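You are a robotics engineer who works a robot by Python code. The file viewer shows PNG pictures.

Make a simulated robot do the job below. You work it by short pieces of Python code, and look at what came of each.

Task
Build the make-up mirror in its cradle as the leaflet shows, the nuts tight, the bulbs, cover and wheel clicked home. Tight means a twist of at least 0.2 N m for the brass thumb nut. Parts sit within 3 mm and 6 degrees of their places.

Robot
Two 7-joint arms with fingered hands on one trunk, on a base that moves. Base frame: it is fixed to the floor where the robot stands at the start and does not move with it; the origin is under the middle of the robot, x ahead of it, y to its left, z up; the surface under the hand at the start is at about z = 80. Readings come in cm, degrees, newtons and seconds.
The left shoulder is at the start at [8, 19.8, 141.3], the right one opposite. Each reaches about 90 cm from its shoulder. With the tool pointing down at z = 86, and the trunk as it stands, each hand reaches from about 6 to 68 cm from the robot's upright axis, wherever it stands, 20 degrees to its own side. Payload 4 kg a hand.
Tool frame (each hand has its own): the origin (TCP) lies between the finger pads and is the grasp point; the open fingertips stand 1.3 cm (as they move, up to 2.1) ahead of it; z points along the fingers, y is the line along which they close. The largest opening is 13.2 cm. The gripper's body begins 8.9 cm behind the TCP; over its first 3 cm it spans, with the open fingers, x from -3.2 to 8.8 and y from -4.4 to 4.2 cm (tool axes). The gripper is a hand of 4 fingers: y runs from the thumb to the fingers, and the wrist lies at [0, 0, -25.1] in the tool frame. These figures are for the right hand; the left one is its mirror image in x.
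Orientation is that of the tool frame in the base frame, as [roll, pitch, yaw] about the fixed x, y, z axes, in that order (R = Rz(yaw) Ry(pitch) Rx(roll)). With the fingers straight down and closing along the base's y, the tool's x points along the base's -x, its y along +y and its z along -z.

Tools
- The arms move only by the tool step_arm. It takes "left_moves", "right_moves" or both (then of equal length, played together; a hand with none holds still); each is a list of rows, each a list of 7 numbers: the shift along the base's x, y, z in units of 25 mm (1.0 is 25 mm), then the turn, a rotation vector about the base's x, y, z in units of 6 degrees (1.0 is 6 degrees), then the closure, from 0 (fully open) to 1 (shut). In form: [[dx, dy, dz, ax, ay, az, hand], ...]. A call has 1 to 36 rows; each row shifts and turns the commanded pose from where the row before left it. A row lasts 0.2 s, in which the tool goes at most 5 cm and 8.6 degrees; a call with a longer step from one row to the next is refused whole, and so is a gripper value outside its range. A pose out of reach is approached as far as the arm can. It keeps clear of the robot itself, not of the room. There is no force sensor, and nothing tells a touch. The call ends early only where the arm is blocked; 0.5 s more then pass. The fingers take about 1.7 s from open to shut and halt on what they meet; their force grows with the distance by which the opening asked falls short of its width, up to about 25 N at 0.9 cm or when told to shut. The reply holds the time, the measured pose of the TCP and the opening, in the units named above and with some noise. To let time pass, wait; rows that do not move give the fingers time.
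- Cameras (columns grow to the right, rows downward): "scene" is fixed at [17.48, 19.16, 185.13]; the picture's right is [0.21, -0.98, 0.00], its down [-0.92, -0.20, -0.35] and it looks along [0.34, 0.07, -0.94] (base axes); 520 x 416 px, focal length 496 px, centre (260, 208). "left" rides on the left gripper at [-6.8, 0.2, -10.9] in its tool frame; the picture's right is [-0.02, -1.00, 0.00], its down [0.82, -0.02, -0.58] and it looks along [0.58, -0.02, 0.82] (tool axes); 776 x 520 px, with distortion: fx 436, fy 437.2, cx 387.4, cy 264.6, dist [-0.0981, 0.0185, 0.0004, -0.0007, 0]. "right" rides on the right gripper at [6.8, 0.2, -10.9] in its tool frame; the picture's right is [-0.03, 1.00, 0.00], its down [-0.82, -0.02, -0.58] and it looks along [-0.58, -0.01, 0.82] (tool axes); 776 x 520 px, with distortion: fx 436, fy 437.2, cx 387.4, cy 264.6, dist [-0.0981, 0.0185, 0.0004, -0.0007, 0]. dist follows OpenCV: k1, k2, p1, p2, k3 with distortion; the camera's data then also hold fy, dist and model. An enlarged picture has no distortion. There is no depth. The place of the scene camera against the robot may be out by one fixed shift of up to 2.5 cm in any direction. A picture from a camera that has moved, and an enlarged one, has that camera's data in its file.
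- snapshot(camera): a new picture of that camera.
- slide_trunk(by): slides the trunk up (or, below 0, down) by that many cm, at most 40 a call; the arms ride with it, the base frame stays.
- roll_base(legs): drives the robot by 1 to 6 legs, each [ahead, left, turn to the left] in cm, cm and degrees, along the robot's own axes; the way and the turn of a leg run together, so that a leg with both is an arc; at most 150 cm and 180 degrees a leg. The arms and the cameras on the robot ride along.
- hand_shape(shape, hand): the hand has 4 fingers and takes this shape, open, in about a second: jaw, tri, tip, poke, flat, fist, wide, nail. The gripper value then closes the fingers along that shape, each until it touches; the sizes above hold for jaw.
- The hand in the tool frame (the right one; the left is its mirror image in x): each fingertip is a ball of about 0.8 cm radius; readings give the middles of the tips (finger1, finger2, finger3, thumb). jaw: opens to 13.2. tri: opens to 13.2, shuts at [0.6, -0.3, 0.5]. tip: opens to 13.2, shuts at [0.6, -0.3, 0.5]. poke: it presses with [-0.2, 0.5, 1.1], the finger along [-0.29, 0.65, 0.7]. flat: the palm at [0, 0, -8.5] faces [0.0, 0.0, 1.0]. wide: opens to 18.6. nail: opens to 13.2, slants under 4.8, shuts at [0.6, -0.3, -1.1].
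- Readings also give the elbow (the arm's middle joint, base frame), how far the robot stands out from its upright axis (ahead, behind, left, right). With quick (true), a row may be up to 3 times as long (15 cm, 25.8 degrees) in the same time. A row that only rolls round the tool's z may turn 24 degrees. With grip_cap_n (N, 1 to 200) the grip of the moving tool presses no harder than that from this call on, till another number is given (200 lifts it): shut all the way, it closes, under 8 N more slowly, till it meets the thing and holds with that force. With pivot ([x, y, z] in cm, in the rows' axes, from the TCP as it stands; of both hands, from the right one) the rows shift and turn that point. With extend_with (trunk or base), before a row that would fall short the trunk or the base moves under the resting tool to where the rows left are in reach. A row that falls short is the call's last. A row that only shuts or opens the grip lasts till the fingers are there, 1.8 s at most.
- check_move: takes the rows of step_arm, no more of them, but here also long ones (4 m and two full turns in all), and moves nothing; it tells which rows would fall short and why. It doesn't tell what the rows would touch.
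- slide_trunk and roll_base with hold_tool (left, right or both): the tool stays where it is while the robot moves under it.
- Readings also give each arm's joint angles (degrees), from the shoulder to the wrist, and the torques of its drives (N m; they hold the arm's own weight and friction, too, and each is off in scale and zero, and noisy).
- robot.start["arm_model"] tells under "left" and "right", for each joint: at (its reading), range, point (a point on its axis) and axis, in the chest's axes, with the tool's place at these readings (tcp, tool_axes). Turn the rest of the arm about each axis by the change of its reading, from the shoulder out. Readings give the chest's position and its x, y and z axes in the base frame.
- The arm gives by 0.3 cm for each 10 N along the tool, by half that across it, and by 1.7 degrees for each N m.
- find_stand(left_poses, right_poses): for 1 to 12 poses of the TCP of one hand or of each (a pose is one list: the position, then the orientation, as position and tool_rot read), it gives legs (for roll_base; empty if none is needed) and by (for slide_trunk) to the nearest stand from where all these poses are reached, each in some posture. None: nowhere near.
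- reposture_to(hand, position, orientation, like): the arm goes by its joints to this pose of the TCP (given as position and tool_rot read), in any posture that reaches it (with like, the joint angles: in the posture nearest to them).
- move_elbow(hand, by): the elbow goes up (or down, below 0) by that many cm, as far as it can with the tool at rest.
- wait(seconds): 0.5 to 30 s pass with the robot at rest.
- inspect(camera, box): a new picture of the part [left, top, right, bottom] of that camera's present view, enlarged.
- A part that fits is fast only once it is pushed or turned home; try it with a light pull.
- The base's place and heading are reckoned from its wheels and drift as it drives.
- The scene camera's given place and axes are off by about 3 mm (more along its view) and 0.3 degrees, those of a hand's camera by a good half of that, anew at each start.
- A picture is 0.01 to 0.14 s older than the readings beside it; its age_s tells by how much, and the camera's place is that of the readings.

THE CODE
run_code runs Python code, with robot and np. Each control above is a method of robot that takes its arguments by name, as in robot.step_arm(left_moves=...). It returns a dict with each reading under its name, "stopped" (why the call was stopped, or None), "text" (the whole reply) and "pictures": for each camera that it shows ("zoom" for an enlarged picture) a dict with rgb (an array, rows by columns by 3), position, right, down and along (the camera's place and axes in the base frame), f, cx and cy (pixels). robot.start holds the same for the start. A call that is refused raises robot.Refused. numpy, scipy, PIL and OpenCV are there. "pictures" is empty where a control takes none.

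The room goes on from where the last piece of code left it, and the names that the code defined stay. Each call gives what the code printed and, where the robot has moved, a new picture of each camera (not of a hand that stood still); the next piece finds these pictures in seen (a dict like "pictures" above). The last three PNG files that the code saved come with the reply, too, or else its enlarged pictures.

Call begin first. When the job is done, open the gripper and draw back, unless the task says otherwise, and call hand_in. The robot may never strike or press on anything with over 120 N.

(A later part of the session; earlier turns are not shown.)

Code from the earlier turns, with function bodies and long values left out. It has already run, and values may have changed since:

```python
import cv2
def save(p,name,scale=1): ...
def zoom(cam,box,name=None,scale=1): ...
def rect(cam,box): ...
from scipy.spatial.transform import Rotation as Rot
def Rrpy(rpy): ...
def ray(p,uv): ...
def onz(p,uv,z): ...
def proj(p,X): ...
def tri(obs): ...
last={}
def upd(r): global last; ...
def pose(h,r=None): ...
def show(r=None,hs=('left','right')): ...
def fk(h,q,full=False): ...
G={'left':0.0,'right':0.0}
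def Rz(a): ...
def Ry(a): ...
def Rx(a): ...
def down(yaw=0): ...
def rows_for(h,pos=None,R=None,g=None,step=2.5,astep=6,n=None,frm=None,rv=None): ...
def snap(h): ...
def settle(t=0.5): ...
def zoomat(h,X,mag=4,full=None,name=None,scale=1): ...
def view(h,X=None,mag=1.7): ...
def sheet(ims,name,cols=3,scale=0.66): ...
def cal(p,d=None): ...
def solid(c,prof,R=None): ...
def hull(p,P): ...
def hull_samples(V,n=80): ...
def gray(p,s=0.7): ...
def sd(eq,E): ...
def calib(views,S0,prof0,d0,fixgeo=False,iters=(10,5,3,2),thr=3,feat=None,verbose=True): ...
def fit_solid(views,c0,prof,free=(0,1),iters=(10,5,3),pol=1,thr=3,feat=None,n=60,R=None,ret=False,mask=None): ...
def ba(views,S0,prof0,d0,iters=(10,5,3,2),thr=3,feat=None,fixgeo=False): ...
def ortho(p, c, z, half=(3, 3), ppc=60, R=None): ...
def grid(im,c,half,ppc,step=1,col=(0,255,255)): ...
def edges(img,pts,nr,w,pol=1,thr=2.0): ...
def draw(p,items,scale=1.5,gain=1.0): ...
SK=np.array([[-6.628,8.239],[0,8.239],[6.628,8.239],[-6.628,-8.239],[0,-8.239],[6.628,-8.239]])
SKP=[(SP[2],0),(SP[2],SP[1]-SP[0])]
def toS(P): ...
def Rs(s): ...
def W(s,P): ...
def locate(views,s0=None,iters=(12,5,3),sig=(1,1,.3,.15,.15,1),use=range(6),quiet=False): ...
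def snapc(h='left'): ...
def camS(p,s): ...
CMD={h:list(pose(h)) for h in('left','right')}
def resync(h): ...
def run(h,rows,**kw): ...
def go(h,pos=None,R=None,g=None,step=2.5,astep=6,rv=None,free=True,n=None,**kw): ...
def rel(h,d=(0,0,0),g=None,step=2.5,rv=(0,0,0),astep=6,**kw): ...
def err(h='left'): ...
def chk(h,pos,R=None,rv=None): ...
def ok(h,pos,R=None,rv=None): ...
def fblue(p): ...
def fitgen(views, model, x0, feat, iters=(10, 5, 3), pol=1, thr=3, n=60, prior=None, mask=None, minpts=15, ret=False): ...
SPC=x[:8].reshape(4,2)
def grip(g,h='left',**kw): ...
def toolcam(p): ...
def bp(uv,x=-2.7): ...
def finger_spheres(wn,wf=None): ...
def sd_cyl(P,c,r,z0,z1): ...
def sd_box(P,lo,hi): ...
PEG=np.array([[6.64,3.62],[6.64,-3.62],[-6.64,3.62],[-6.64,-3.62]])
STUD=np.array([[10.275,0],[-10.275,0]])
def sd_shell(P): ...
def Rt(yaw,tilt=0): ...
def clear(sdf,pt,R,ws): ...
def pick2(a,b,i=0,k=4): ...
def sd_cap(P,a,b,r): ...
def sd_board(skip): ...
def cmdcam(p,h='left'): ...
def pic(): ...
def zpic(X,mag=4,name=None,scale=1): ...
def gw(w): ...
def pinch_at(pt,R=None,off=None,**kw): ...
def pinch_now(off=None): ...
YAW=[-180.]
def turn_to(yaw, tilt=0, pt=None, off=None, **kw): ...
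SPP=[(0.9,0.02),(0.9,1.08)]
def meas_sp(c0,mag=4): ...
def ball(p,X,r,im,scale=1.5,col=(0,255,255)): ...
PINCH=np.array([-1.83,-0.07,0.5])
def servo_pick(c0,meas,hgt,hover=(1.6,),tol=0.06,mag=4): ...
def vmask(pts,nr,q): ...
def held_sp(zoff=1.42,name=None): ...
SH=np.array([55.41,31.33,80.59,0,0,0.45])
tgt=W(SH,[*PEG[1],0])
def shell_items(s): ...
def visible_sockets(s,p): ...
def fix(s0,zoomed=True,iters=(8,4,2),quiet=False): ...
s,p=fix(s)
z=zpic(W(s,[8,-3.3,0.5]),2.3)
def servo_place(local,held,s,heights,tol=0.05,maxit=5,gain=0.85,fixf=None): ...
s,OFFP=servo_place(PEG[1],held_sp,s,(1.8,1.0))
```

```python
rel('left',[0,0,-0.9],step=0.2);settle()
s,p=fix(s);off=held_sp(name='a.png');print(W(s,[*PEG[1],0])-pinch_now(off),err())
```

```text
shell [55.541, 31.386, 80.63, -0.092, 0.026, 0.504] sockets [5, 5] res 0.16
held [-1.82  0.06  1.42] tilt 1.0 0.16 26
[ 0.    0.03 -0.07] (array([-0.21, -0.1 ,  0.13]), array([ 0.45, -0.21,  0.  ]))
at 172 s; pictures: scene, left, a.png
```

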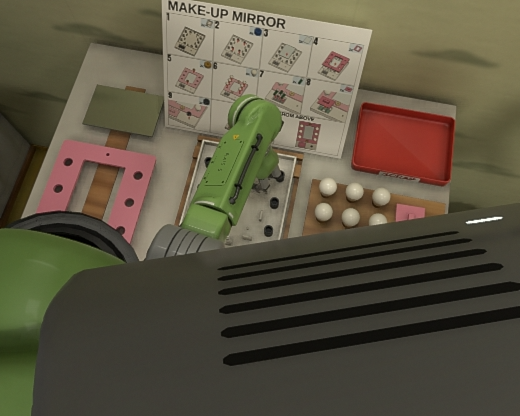

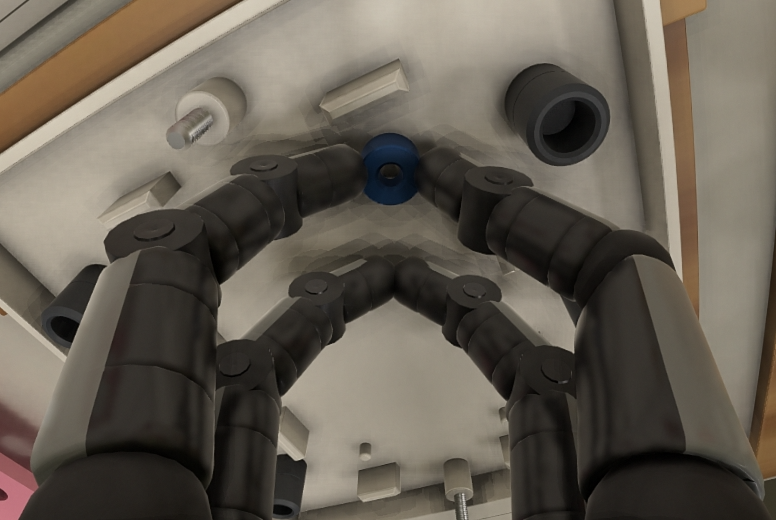

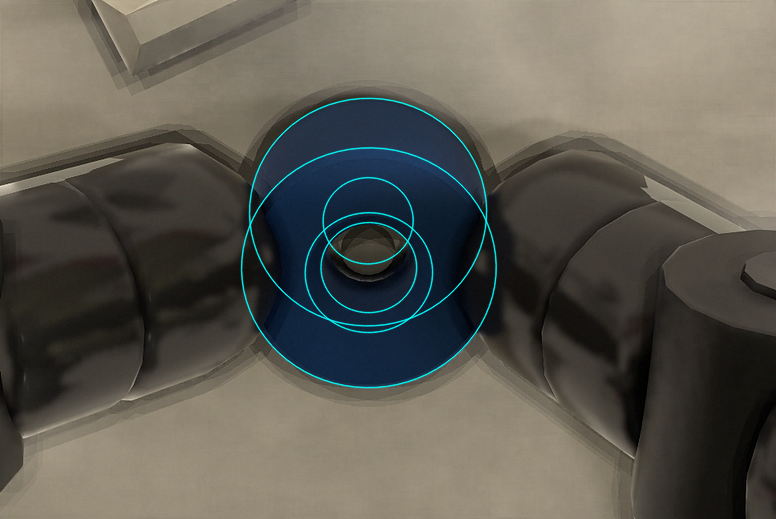

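```python
def release(w,up=3,step=0.6):
    grip(gw(w));settle(0.5);rel('left',[0,0,up],step=step);settle()
def check_sp(j,s,name='a.png'):
    s,p=fix(s,quiet=True);x,e,n,z=meas_sp(W(s,[*PEG[j],0]),4);loc=(x-s[:3])@Rs(s)
    print('spacer',j,'off peg',loc-[*PEG[j],0],e,n);save(z,name,0.6);return s
rel('left',[0,0,-0.1]);release(2.2)
s=check_sp(1,s)
```

```text
spacer 1 off peg [-0.03 -0.05 -0.11] 0.2 60
at 176 s; pictures: scene, left, a.png
```

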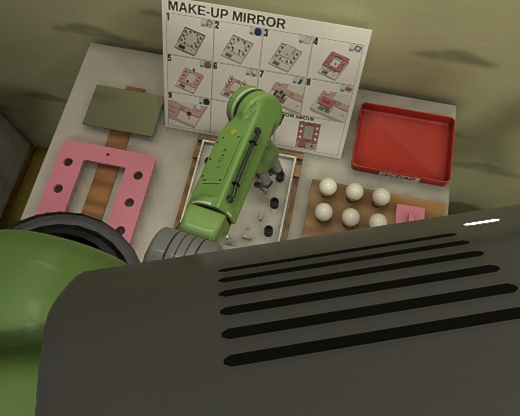

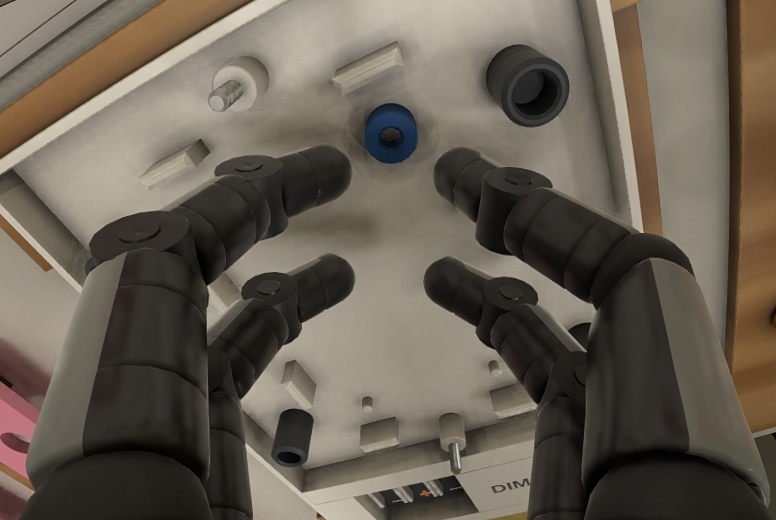

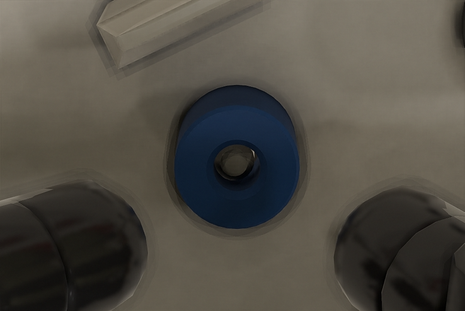

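```python
def held_sp(zoff=None,name=None,quiet=True):
    zoff=ZOFF[0] if zoff is None else zoff
    z=zpic(pinch_now(),4);P,R=CMD['left'];c0=P+R@np.array([PINCH[0],0,zoff])
    def model(x): return [solid(x[:3],SPP,Rot.from_rotvec(np.radians(x[3])*R[:,1]).as_matrix())]
    x,e,n=fitgen([z],model,np.r_[c0,0],fblue,iters=(10,4,2),ret=True,prior=[1,1,.03,5],mask=vmask,thr=1.5)
    off=(x[:3]-P)@R
    Rp=Rot.from_rotvec(np.radians(x[3])*R[:,1]).as_matrix()
    if name: save(draw(z,[('poly',solid(x[:3],[pr],Rp),1) for pr in [(.9,0),(.9,1.08)]],0.7,1.8),name)
    if not quiet or e>0.5 or abs(x[3])>4: print('held',off,'tilt',round(x[3],1),e,n)
    return off
ZOFF=[1.42]
def pick_sp(j,yaw):
    P=pinch_now();pinch_at([P[0],P[1],90]);grip(gw(2.7))
    turn_to(yaw,0,[*SPC[j],90]);pinch_at([*SPC[j],84.5]);settle()
    x,e,n,z=meas_sp([*SPC[j],80.9],3);print(x,e,n,err())
    c,z=servo_pick(x,meas_sp,0.95,tol=0.1)
    ZOFF[0]=0.5+pinch_now()[2]-c[2]
    grip(1.0,grip_cap_n=5);settle(0.7)
    rel('left',[0,0,2.5],step=0.8);settle();print(last['left_grip_width'],last['left_fingertips'])
    return held_sp(name='a.png',quiet=False)
def carry_sp(j,yaw,off,s):
    P=pinch_now();pinch_at([P[0],P[1],90])
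    tgt=W(s,[*PEG[j],0])
    turn_to(yaw,0,tgt+[0,0,8],off);pinch_at(tgt+[0,0,3.2],off=off,step=1);settle();show(hs=['left'])
    s,p=fix(s)
    return servo_place(PEG[j],held_sp,s,(1.8,1.0))
OFFP=pick_sp(0,-10)
s,OFFP=carry_sp(0,30,OFFP,s);held_sp(name='b.png',quiet=False)
```

```text
[42.1   9.58 81.64] 0.36 30 (array([-0.37, -0.12,  0.12]), array([ 0.31,  0.05, -0.1 ]))
hover 1.6 [42.09  9.57 81.88] 0.16 28
at [41.9   9.68 80.86] 0.24 58 resid(tool) [0.2  0.08 1.01]
at [41.86  9.77 80.94] 0.2 55 resid(tool) [ 0.06  0.08 -0.08]
0.63 [[-1.78, 1.52, 0.43], [1.74, 0.5, 0.52], [1.75, -0.68, 0.55], [-1.77, -1.37, 0.52]]
held [-1.77  0.09  1.37] tilt -1.2 0.06 27
STOPPED left stopped in row 5 (right hand): the arm was blocked (arm near the robot's body); the commanded pose is now the measured one
left [60.52, 35.13, 85.07] [-179.8, -0.5, 178.7] w 0.63 q [2.9, -13.4, 66.2, 32.8, 32.7, -103.8, 118.5]
t 198.3 stopped None
shell [55.312, 31.076, 80.667, -0.07, 0.039, 0.507] sockets [0, 2, 5, 5, 0] res 0.23
 h 1.8 resid [-0.    0.18  0.07]
 h 1.0 resid [ 0.08 -0.12 -0.05]
 h 1.0 resid [0.11 0.04 0.05]
 h 1.0 resid [ 0.1  -0.07  0.18]
 h 1.0 resid [ 0.15 -0.04  0.19]
 h 1.0 resid [0.03 0.02 0.04]
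held [-1.78  0.1   1.37] tilt -0.8 0.07 28
at 205 s; pictures: scene, left, a.png, b.png
```

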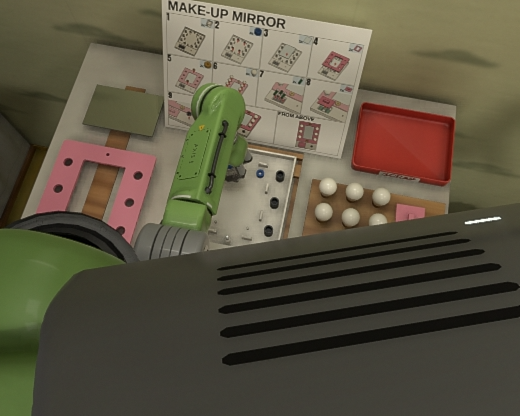

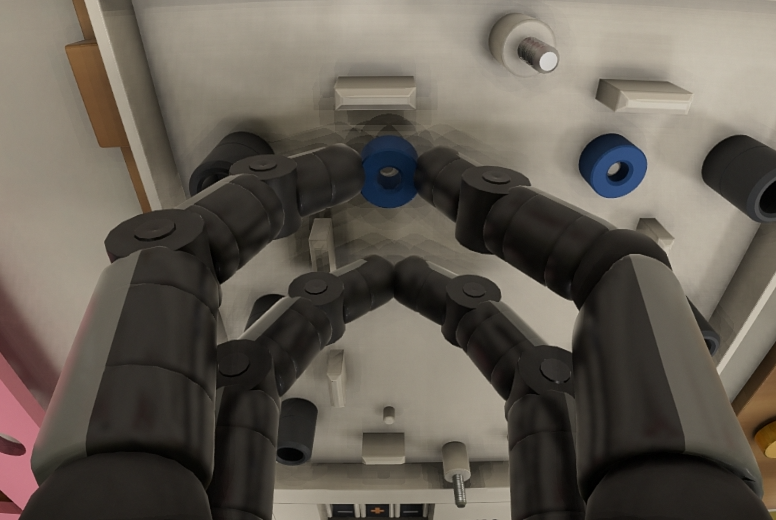

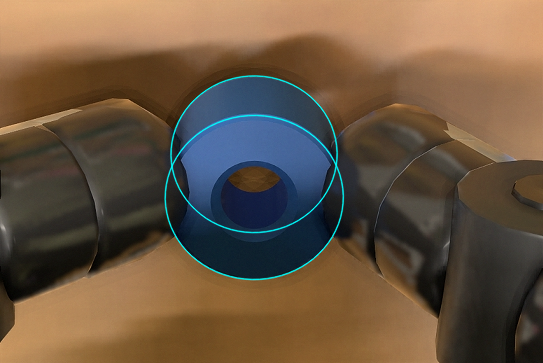

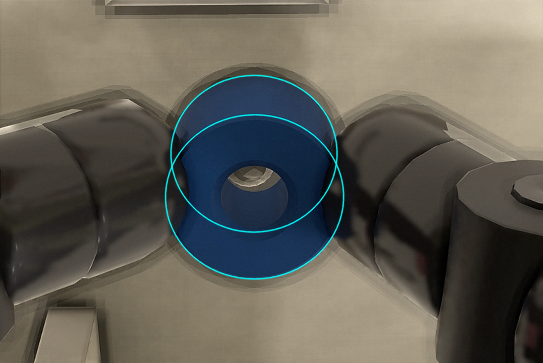

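```python
print(last['text'])
print(fk('right',last['right_joint angles'],True)[2]);print(fk('left',last['left_joint angles'],True)[2])
class Stop(Exception): pass
def run(h,rows,**kw):
    r=None
    for i in range(0,len(rows),36):
        ch=rows[i:i+36]
        r=upd(robot.step_arm(**{h+'_moves':ch},**kw))
        G[h]=ch[-1][6]
        for w in ch:
            dR=Rot.from_rotvec(np.radians(np.array(w[3:6])*6)).as_matrix()
            CMD[h][0]=CMD[h][0]+np.array(w[:3])*2.5;CMD[h][1]=dR@CMD[h][1]
        if r['stopped']:
            resync('left');resync('right');show();raise Stop(r['stopped'])
    return r
save(np.zeros((8,8,3),np.uint8),'a.png')
```

```text
time_s: 205.3
left_position: [60.62, 34.81, 83.2]
left_tool_rot: [-179.8, -0.4, 178.7]
left_grip_width: 0.63
left_shape: jaw
left_fingertips: [[-1.78, 1.52, 0.43], [1.74, 0.5, 0.52], [1.75, -0.68, 0.55], [-1.77, -1.37, 0.52]]
left_joint angles: [2.5, -11.6, 62.7, 31.7, 31.0, -100.0, 117.2]
left_joint torques: [1.34, 10.89, 12.29, 4.72, -0.23, 0.09, -0.02]
left_elbow: [30.86, 34.02, 115.81]
right_position: [41.94, -25.84, 99.55]
right_tool_rot: [179.9, 0.1, -179.7]
right_grip_width: 13.2
right_shape: jaw
right_fingertips: [[1.67, 7.36, 0.49], [-1.81, 7.4, 0.49], [-1.82, -7.42, 0.5], [1.77, -7.42, 0.52]]
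right_joint angles: [40.1, -41.1, 74.2, 81.7, 115.4, 153.4, -15.3]
right_joint torques: [-0.38, 3.99, 10.06, 6.44, -0.09, 0.02, -0.08]
right_elbow: [19.78, -7.0, 115.35]
trunk travel left (down, up): [-81.0, 3.0]
robot x, y, heading: [10.51, 13.54, -0.2]
stands out: [59.3, 27.5, 27.5, 47.6]
chest position: [10.95, 13.56, 140.05]
chest axes: [[1.0, -0.0042, -0.0015], [0.0042, 1.0, 0.0002], [0.0015, -0.0002, 1.0]]
[[ 18.71  -6.3  150.05]
 [ 18.71  -6.29 140.04]
 [ 10.29   0.86 127.4 ]
 [ 19.57  -7.03 115.29]
 [ 27.48 -13.74 116.1 ]
 [ 41.85 -25.94 124.8 ]
 [ 41.84 -25.92 117.8 ]]
[[ 18.88  33.21 150.08]
 [ 18.87  33.21 140.07]
 [ 15.49  33.09 123.63]
 [ 30.81  33.7  115.88]
 [ 40.03  34.07 111.08]
 [ 60.6   34.89 108.48]
 [ 60.57  34.86 101.48]]
at 205 s; pictures: a.png
```

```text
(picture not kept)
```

```python
rel('left',[0,0,2.5],step=0.8)
resync('right');go('right',[56,-27,97],down(0));show()
YAW[0]=0;turn_to(30,0,W(s,[*PEG[0],3.2]),OFFP);settle();show(hs=['left']);print(err())
s,p=fix(s);s,OFFP=servo_place(PEG[0],held_sp,s,(1.8,1.0),tol=0.06);held_sp(name='b.png',quiet=False)
```

```text
OFF right [0.28 0.21 0.46] [0.1 0.  0.3] []
left [60.56, 34.8, 85.68] [-179.8, -0.4, 178.7] w 0.63 q [2.5, -13.7, 67.1, 31.3, 32.2, -102.7, 118.4]
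right [56.28, -26.79, 97.46] [179.9, 0.0, -179.7] w 13.2 q [28.7, -7.7, 56.1, 61.6, 124.5, 142.2, 5.1]
t 208.1 stopped None
left [60.93, 33.77, 85.31] [-179.9, 0.2, -150.2] w 0.63 q [0.9, -13.7, 69.4, 27.2, 30.4, -99.2, 149.6]
t 209.8 stopped None
(array([ 0.1 , -0.04, -0.19]), array([ 0.01, -0.22, -0.2 ]))
shell [55.333, 31.316, 80.904, -0.037, -0.001, 0.552] sockets [2, 3, 2, 3] res 0.2
 h 1.8 resid [ 0.05 -0.16 -0.04]
 h 1.0 resid [-0.03  0.07 -0.03]
 h 1.0 resid [-0.06  0.13 -0.03]
 h 1.0 resid [ 0.   -0.04 -0.01]
held [-1.78  0.07  1.37] tilt -1.3 0.26 28
at 215 s; pictures: scene, right, left, b.png
```

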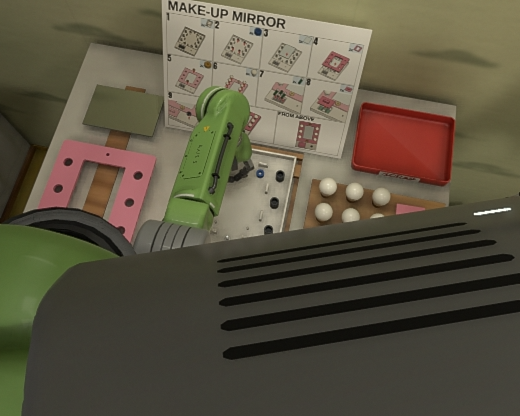

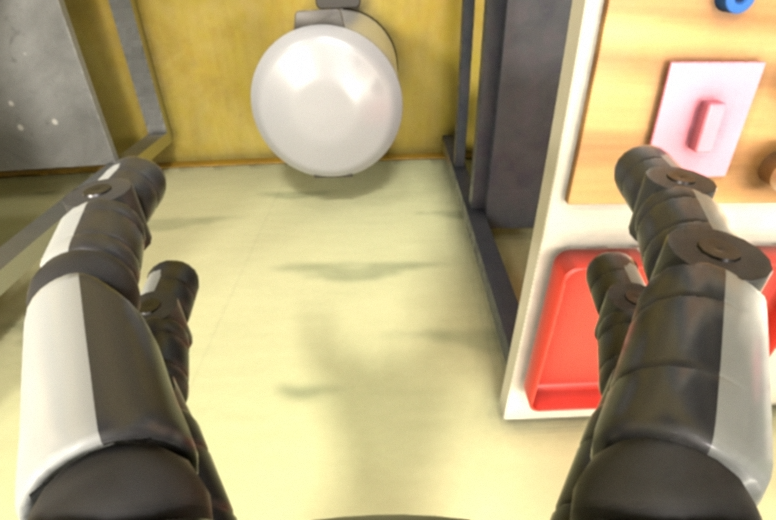

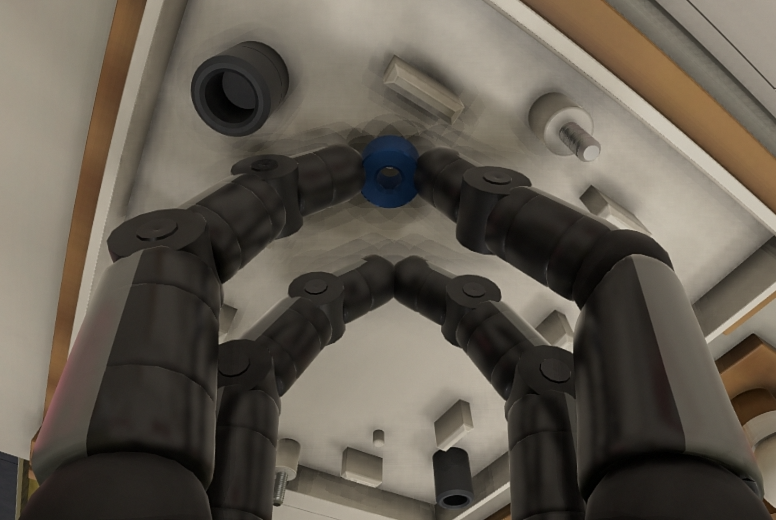

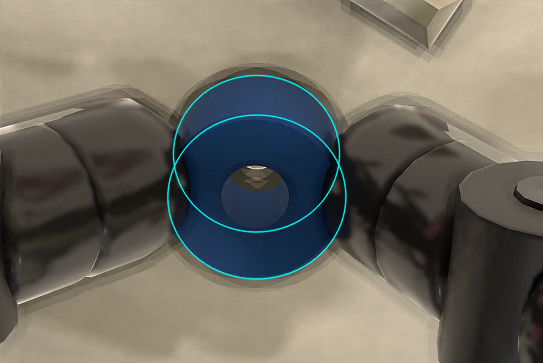

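```python
def seat_sp(j,s):
    rel('left',[0,0,-0.85],step=0.2);settle()
    s,p=fix(s,quiet=True);off=held_sp(quiet=False);d=W(s,[*PEG[j],0])-pinch_now(off);print('to seat',d)
    if np.hypot(*d[:2])>0.12 or d[2]<-0.35: print('NOT seated');held_sp(name='a.png');return s
    rel('left',[0,0,min(0,d[2]+0.03)]);release(2.1)
    return check_sp(j,s)
s=seat_sp(0,s)
```

```text
held [-1.76  0.04  1.37] tilt -0.8 0.33 27
to seat [ 0.04 -0.05 -0.1 ]
spacer 0 off peg [-0.06  0.02 -0.11] 0.13 60
at 221 s; pictures: scene, left, a.png
```

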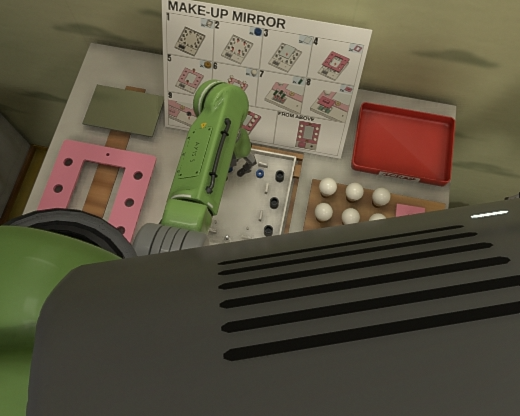

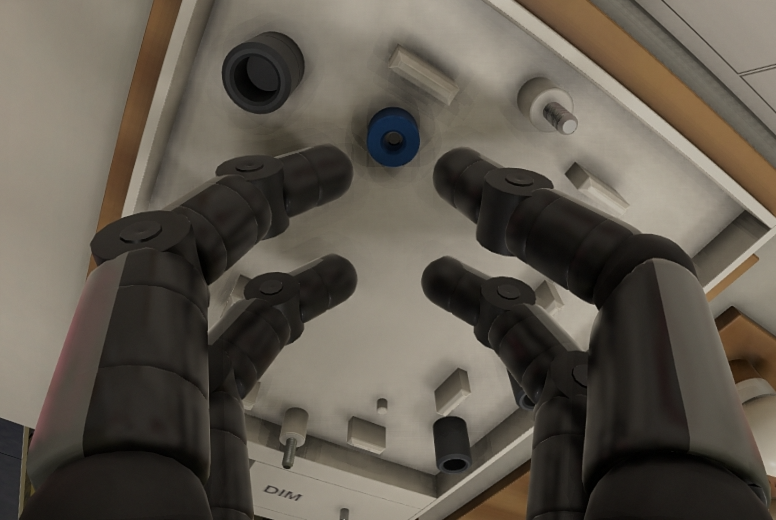

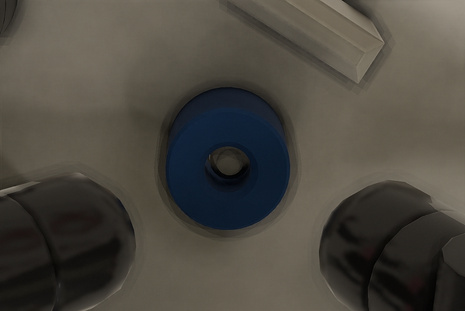

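```python
def blob_guess(z,mask,c0,dz):
    n,lab,st,cen=cv2.connectedComponentsWithStats(mask.astype(np.uint8))
    uv=proj(z,np.array(c0)+[0,0,dz]);cand=[i for i in range(1,n) if st[i,4]>800]
    if not cand: return np.array(c0,float)
    i=min(cand,key=lambda i:np.linalg.norm(cen[i]-uv))
    pts=np.argwhere(lab==i)[:,::-1].astype(np.float32);M=cv2.moments(cv2.convexHull(pts))
    return onz(z,(M['m10']/M['m00'],M['m01']/M['m00']),c0[2]+dz)-[0,0,dz]
def meas_sp(c0,mag=4):
    z=zpic(np.array(c0)+[0,0,.55],mag)
    c1=blob_guess(z,fblue(z)<-8,c0,.55)
    x,e,n=fitgen([z],lambda x:[solid(x,SPP)],c1,fblue,iters=(8,4,2),ret=True,prior=[1,1,.3])
    assert n>45 and e<0.6,(x,e,n)
    return x,e,n,z
gone=['sp0','sp1','sp3']
print([(y,round(float(clear(sd_board(gone),np.r_[SPC[3],81.85],Rt(y,0),[(1.8,0),(2.7,2.7)])),2)) for y in range(0,-360,-10)])
P=pinch_now();pinch_at([P[0],P[1],91]);turn_to(-180,0,[50,15,91])
print(chk('left',np.r_[SPC[3],91]-Rt(-335)@PINCH,Rt(-335)))
OFFP=pick_sp(3,-335);show(hs=['left'])
```

```text
[(0, -0.19), (-10, -0.63), (-20, -0.69), (-30, -0.32), (-40, -0.14), (-50, -0.31), (-60, -0.6), (-70, -0.68), (-80, -0.72), (-90, -0.72), (-100, -0.97), (-110, -1.23), (-120, -1.46), (-130, -1.68), (-140, -1.7), (-150, -1.73), (-160, -1.7), (-170, -1.47), (-180, -1.1), (-190, -1.43), (-200, -1.64), (-210, -1.66), (-220, -1.65), (-230, -1.51), (-240, -1.33), (-250, -1.05), (-260, -0.52), (-270, -0.23), (-280, -0.2), (-290, -0.11), (-300, 0.05), (-310, 0.29), (-320, 0.54), (-330, 0.62), (-340, 0.88), (-350, 0.41)]
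every row is in reach
left fingertips at the last pose, as now bent (base frame): [[49.4, -5.2, 90.8], [46.1, -6.8, 90.8], [47.7, -10.1, 90.8], [51.0, -8.7, 90.9]]
[50.09 -7.1  81.07] 0.11 58 (array([ 0.03,  0.03, -0.24]), array([ 0.04, -0.09,  0.1 ]))
hover 1.6 [50.05 -7.12 80.97] 0.12 57
at [50.01 -7.09 80.98] 0.15 55 resid(tool) [ 0.02  0.05 -0.01]
0.92 [[-1.8, 1.32, 0.5], [1.73, 0.42, 0.44], [1.78, -0.68, 0.48], [-1.8, -1.49, 0.5]]
held [-1.79 -0.08  1.43] tilt -2.3 0.23 26
left [48.43, -7.65, 84.67] [180.0, 0.1, -154.9] w 0.92 q [-54.1, 19.5, 26.3, 41.0, 32.9, -104.9, -157.5]
t 242.4 stopped None
at 242 s; pictures: scene, left, a.png
```

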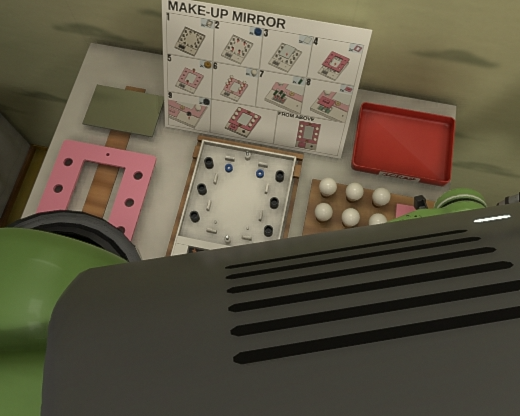

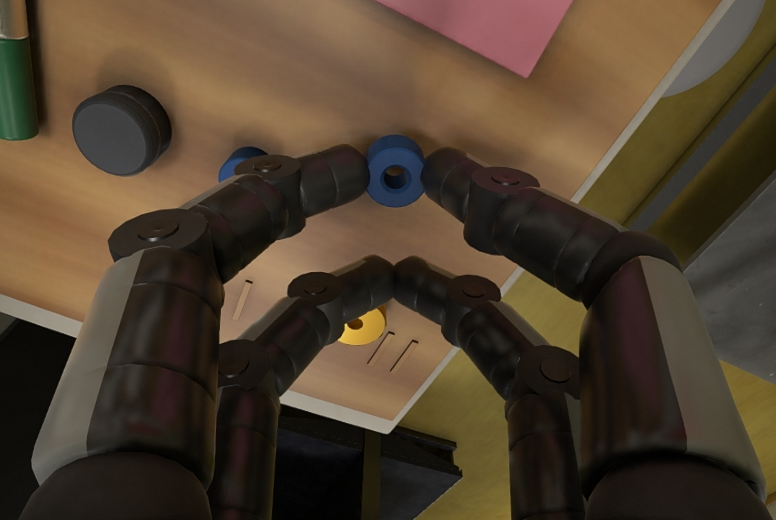

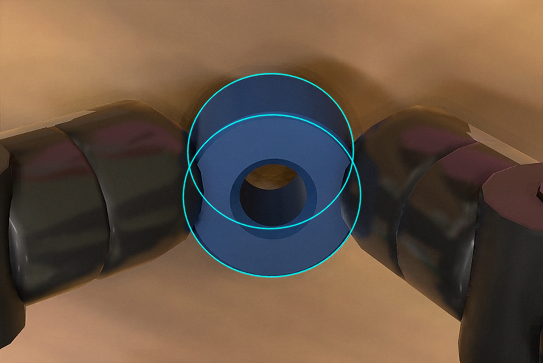

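```python
s,OFFP=carry_sp(2,-205,OFFP,s)
s=seat_sp(2,s)
```

```text
OFF left [-0.36  0.02 -0.53] [0.08 0.4  0.  ] []
left [50.26, 33.87, 85.19] [-180.0, 0.4, -25.1] w 0.92 q [1.3, -34.2, 58.8, 67.5, 36.7, -112.7, -79.2]
t 249.8 stopped None
shell [55.398, 31.229, 81.113, -0.12, -0.091, 0.691] sockets [0, 5, 0, 5] res 0.24
 h 1.8 resid [-0.07 -0.04 -0.19]
 h 1.0 resid [ 0.04  0.03 -0.07]
held [-1.75 -0.1   1.44] tilt -0.2 0.27 27
to seat [-0.05  0.03 -0.13]
spacer 2 off peg [ 0.03  0.   -0.13] 0.15 60
at 258 s; pictures: scene, left, a.png
```

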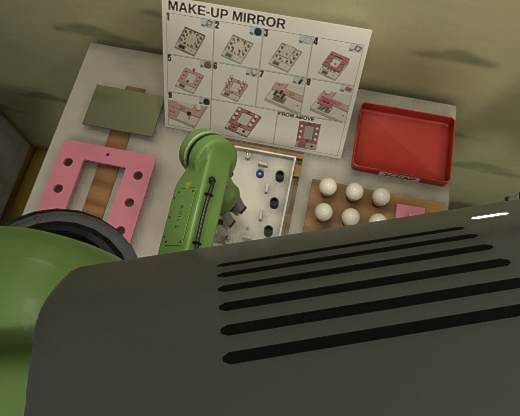

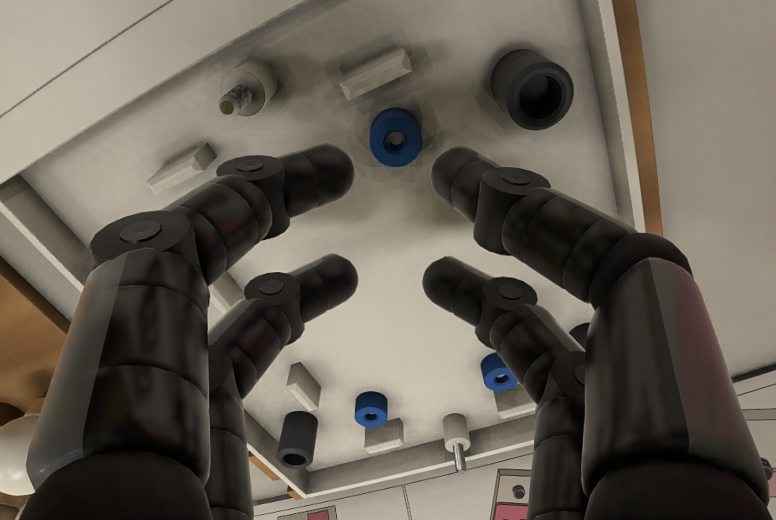

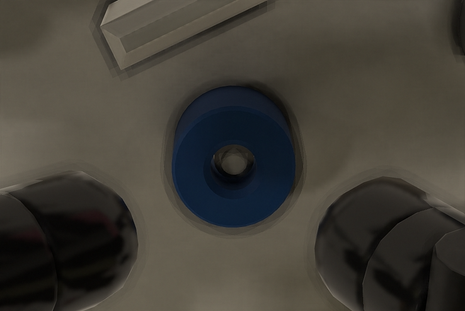

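```python
def sync(a=0.8,h='left'):
    e,ea=err(h);CMD[h][0]=CMD[h][0]+a*e;CMD[h][1]=Rot.from_rotvec(np.radians(a*0.6*ea)).as_matrix()@CMD[h][1]
rel('left',[0,0,3]);settle();print(err());sync()
OFFP=pick_sp(2,-235);print(err())
s=SH.copy()
s,OFFP=carry_sp(3,-150,OFFP,s);print(err())
s=seat_sp(3,s)
```

```text
(array([ 0.01,  0.31, -0.29]), array([ 0.26,  0.32, -0.1 ]))
[46.67 -2.84 81.  ] 0.12 60 (array([-0.07, -0.25, -0.08]), array([-0.08, -0.06, -0.  ]))
hover 1.6 [46.74 -2.89 80.98] 0.13 60
at [46.67 -2.94 80.92] 0.21 58 resid(tool) [-0.    0.08  0.07]
0.72 [[-1.74, 1.67, 0.47], [1.86, 0.49, 0.47], [1.76, -0.67, 0.54], [-1.71, -1.2, 0.49]]
held [-1.81  0.2   1.51] tilt -2.0 0.09 27
(array([-0.05,  0.03, -0.18]), array([ 0.03, -0.22,  0.  ]))
left [50.22, 28.72, 85.27] [-179.6, -0.1, 29.9] w 0.72 q [-8.2, -39.4, 71.2, 56.5, 33.9, -107.3, -17.6]
t 278.4 stopped None
shell [55.342, 31.36, 80.577, -0.229, 0.151, 0.645] sockets [2, 3, 3, 2] res 0.18
 h 1.8 resid [0.01 0.08 0.1 ]
 h 1.0 resid [-0.04  0.12 -0.06]
 h 1.0 resid [ 0.01 -0.01 -0.02]
(array([ 0.08, -0.06, -0.05]), array([ 0.31,  0.06, -0.2 ]))
held [-1.84  0.28  1.49] tilt -5.4 0.19 27
to seat [-0.01 -0.03 -0.17]
spacer 3 off peg [ 0.01  0.04 -0.08] 0.12 60
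at 288 s; pictures: scene, left, a.png
```

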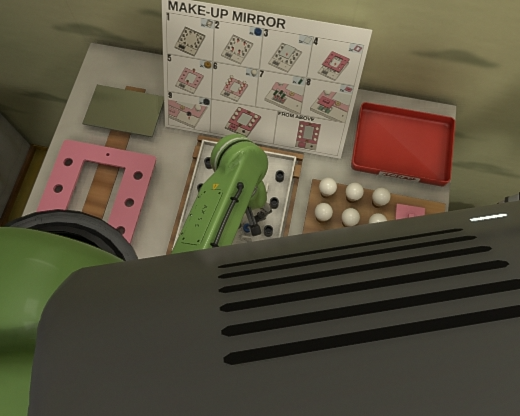

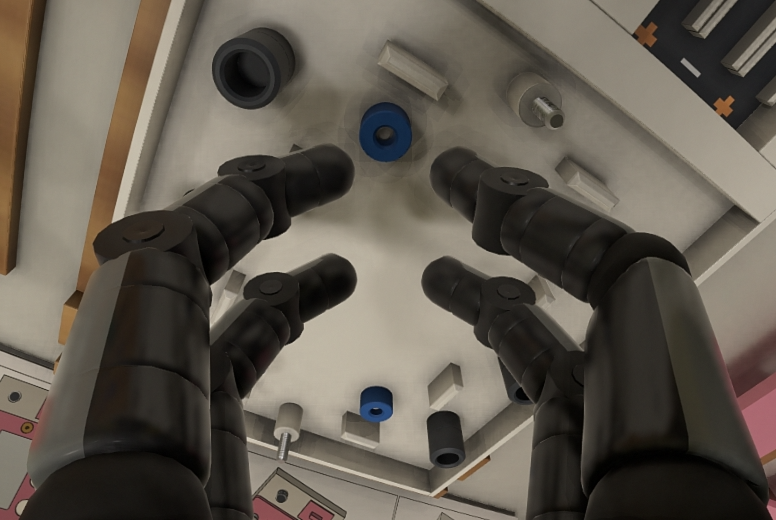

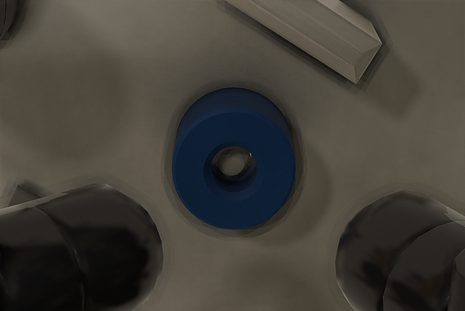

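```python
rel('left',[0,0,6]);grip(0);sync()
VB=[]
def tcp_to(yaw,tilt,pos): return turn_to(yaw,tilt,pos,off=np.zeros(3))
for yaw,tilt,pos in [(-180,0,[41,33,92]),(-270,0,[44,37,93]),(-90,0,[44,29,93]),(0,0,[47,33,93])]:
    try: tcp_to(yaw,tilt,pos)
    except Stop as e: print(e);break
    settle();sync();s,p=fix(SH)
    vs=[p,zpic(W(s,[-15.5,4.5,1]),3),zpic(W(s,[-15.5,-5,2]),3)]
    VB.append((s,vs));show(hs=['left'])
sheet([v for s_,vs in VB for v in vs],'a.png',3,0.66)
```

```text
shell [55.419, 31.379, 80.585, 0.092, 0.061, 0.352] sockets [0, 1, 2, 3, 4, 5, 0, 3] res 0.24
left [40.91, 33.01, 92.16] [179.9, -0.1, 0.2] w 13.04 q [-0.1, -64.1, 73.7, 89.2, 42.4, -122.1, -47.3]
t 293.0 stopped None
left [43.32, 36.18, 92.58] [179.5, 0.0, -69.2] w 13.04 q [7.1, -50.9, 64.8, 93.0, 51.8, -136.8, -114.3]
right [56.18, -26.79, 97.41] [179.8, -0.1, 179.7] w 13.2 q [28.7, -10.1, 65.1, 55.4, 123.9, 143.1, 5.0]
t 296.0 stopped stopped in row 11 (left hand): the arm was blocked (arm near the robot's body); the commanded pose is now the measured one
stopped in row 11 (left hand): the arm was blocked (arm near the robot's body); the commanded pose is now the measured one
at 296 s; pictures: scene, left, a.png
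```

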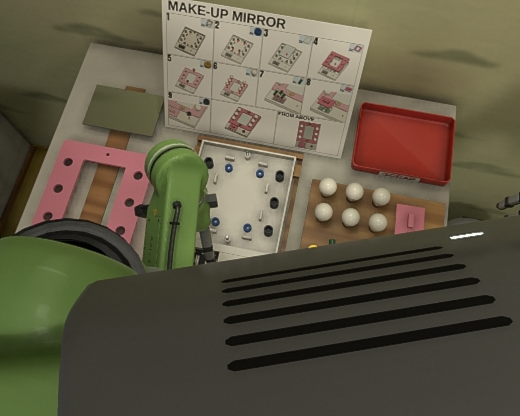

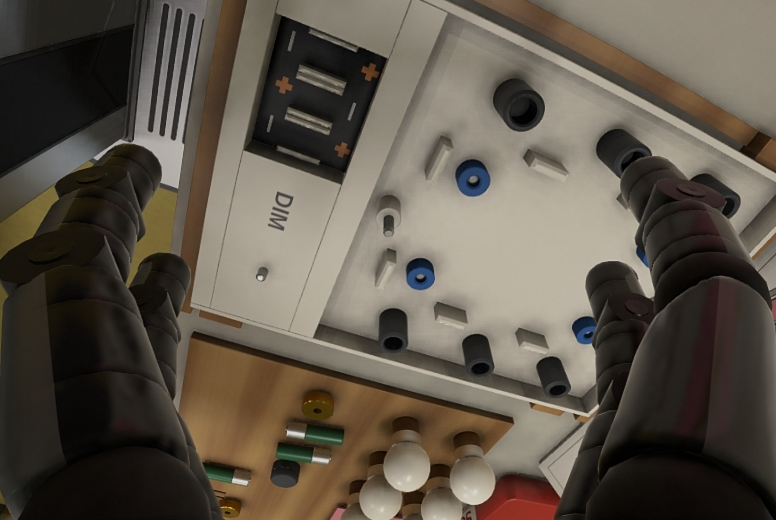

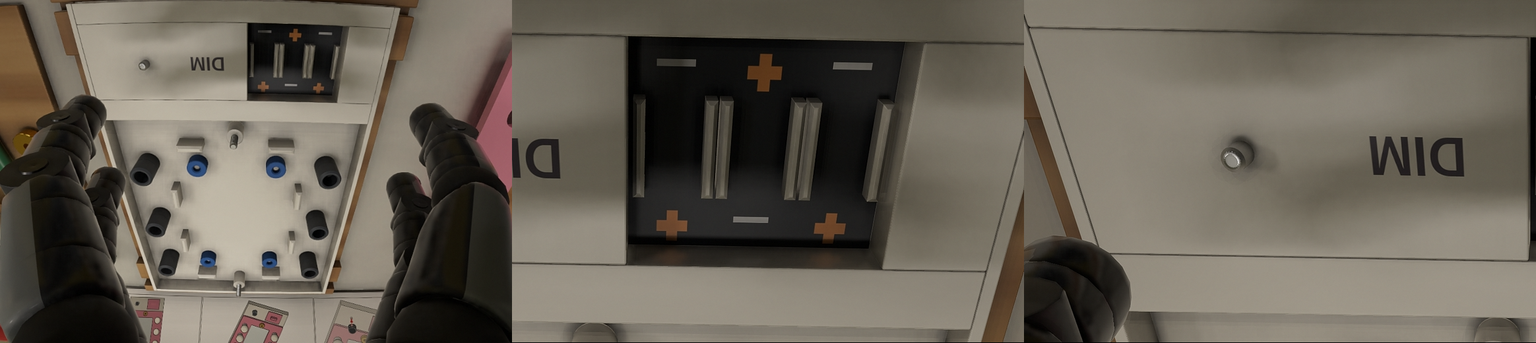

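```python
YAW[0]=-249.2
def bayview():
    settle();sync();s,p=fix(SH)
    vs=[p,zpic(W(s,[-15.5,4.5,1]),3),zpic(W(s,[-15.5,-5,2]),3)]
    VB.append((s,vs));show(hs=['left'])
bayview()
tcp_to(-249,0,[51,33,93]);tcp_to(0,0,[49,33,92]);bayview()
def inshell(p,s):
    q=dict(p);q['position']=(p['position']-s[:3])@Rs(s)
    for k in('right','down','along'): q[k]=p[k]@Rs(s)
    return q
VBS=[[inshell(p,s_) for p in vs] for s_,vs in VB]
c=(-15.7,4.6);h=(3.6,4)
ims=[grid(np.clip(ortho(v[1],c,zz,h,60)*1.7,0,255).astype(np.uint8),c,h,60) for zz in(0,1.8) for v in VBS]
sheet(ims,'a.png',3,1)
```

```text
shell [55.4, 31.362, 80.433, 0.021, 0.105, 0.425] sockets [0, 1, 3, 4, 5, 0, 1] res 0.21
left [43.34, 36.18, 92.58] [179.6, 0.0, -69.2] w 13.04 q [7.1, -50.9, 64.8, 93.0, 51.7, -136.8, -114.3]
t 296.5 stopped None
shell [55.409, 31.308, 80.58, 0.007, -0.161, 0.376] sockets [0, 3, 0, 3] res 0.2
left [49.04, 33.0, 92.22] [-179.9, -0.2, -179.7] w 13.04 q [-0.2, -56.7, 96.2, 54.7, 38.7, -115.8, 129.3]
t 306.3 stopped None
at 306 s; pictures: scene, left, a.png
```

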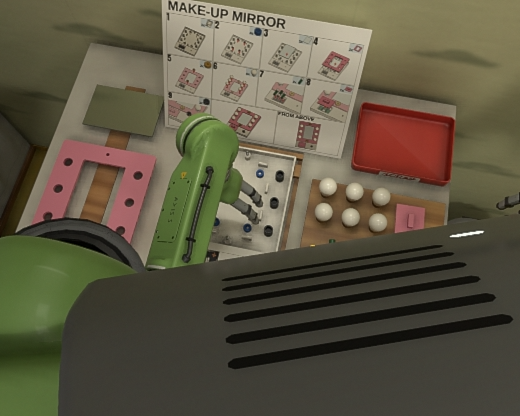

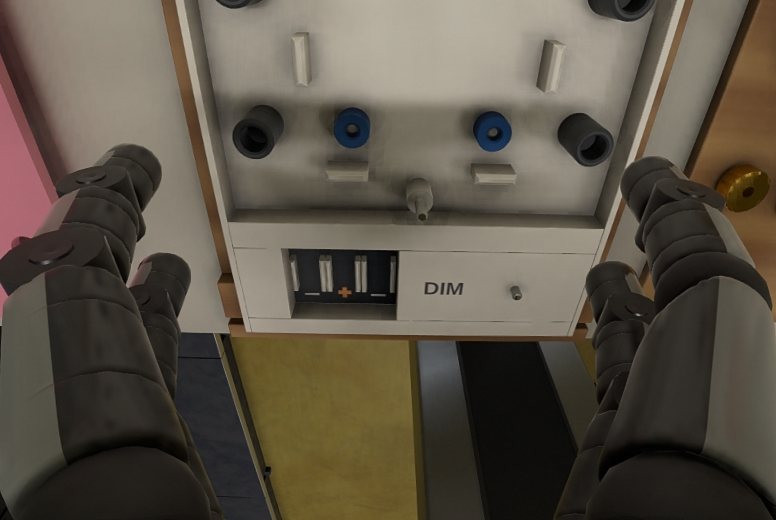

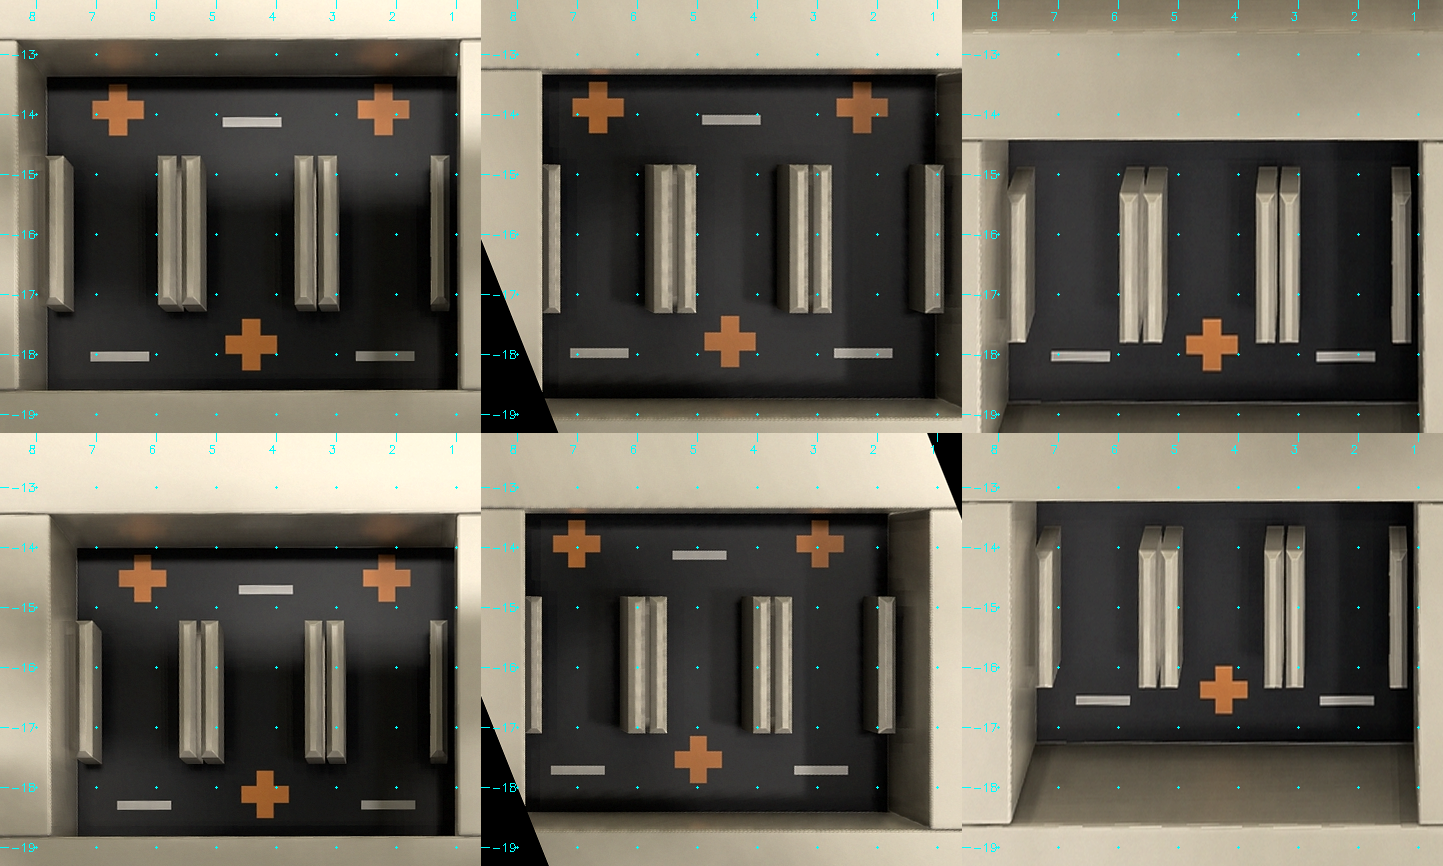

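```python
tcp_to(-90,0,[58,36,94]);tcp_to(-180,0,[58,42,94])
def drive(ahead,left):
    r=upd(robot.roll_base(legs=[[ahead,left,0]]));settle(1);resync('left');resync('right')
    print(r['stopped'],last['robot x, y, heading'],last['chest position'])
drive(1,17);show()
settle();VG=[pic()]
VG.append(zpic([71,62,82],1.7))
save(VG[1],'a.png')
```

```text
None [11.65, 30.5, -0.1] [12.24, 30.61, 138.44]
left [59.11, 59.25, 94.34] [-179.9, 0.3, 0.2] w 13.04 q [12.8, -18.2, 66.8, 58.0, 50.8, -135.7, -51.6]
right [57.43, -9.54, 97.38] [179.9, -0.1, 179.8] w 13.2 q [28.7, -11.1, 67.5, 53.5, 124.8, 141.9, 5.9]
t 314.6 stopped None
at 315 s; pictures: scene, right, left, a.png
```

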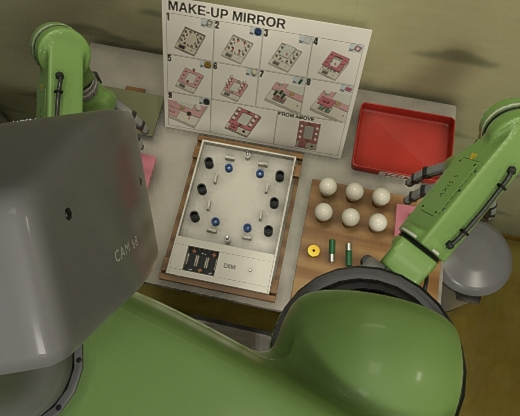

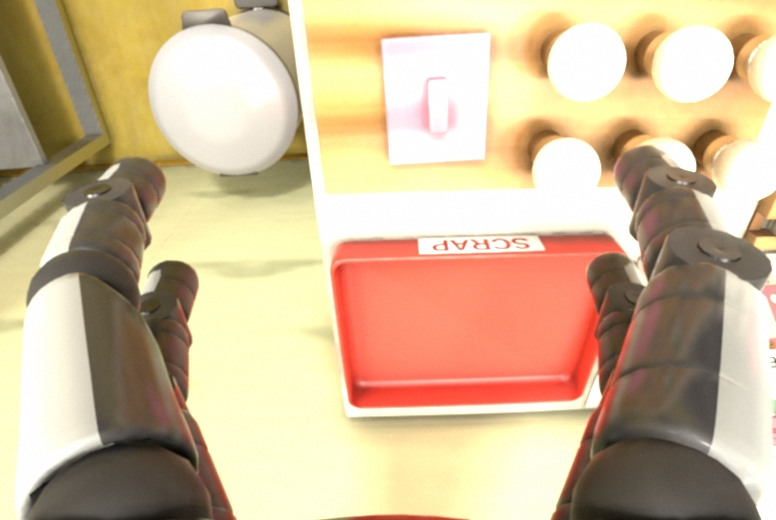

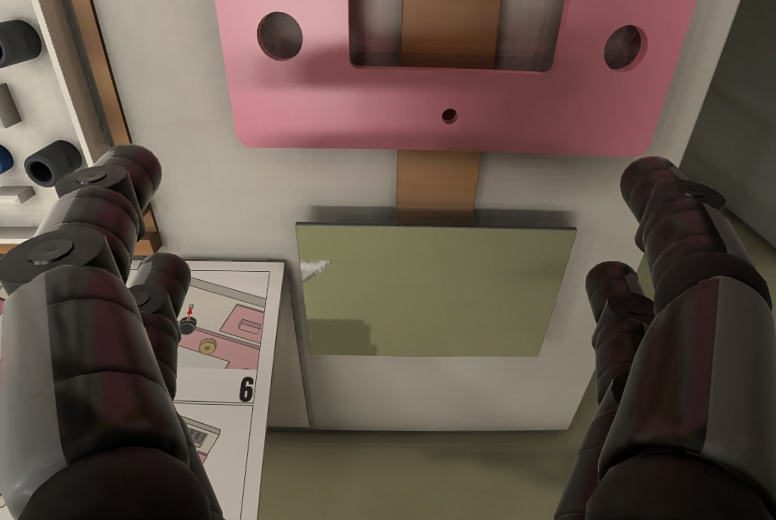

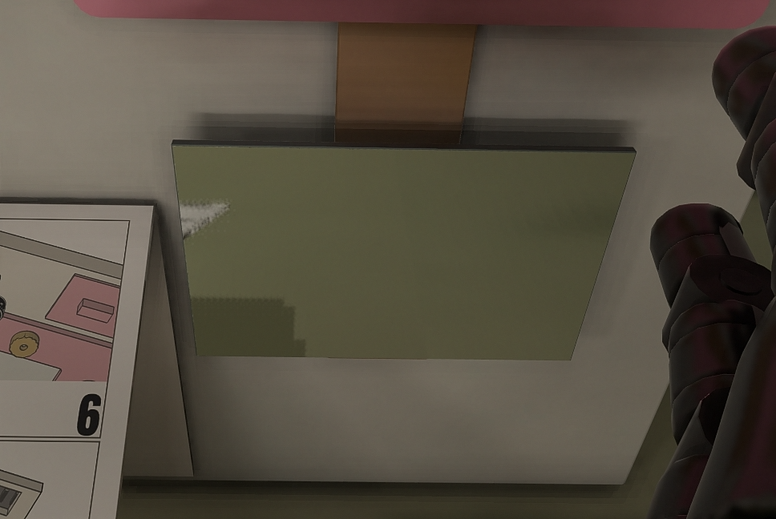

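```python
for yaw,pos in [(-180,[66,59,93]),(-270,[67,66,93])]:
    if ok('left',pos,Rt(yaw)):
        tcp_to(yaw,0,pos);settle();sync();VG+= [pic(),zpic([71,61,82],1.5)];show(hs=['left'])
sheet(VG[2:],'a.png',2,1)
```

```text
left [66.11, 59.01, 92.87] [-179.9, -0.1, 0.2] w 13.04 q [10.7, 0.4, 55.2, 45.6, 44.4, -126.0, -55.9]
t 316.8 stopped None
left [67.08, 65.94, 93.07] [179.9, 0.1, -90.1] w 13.04 q [18.4, 11.4, 39.8, 51.2, 45.6, -128.0, -152.6]
t 320.8 stopped None
at 321 s; pictures: scene, left, a.png
```

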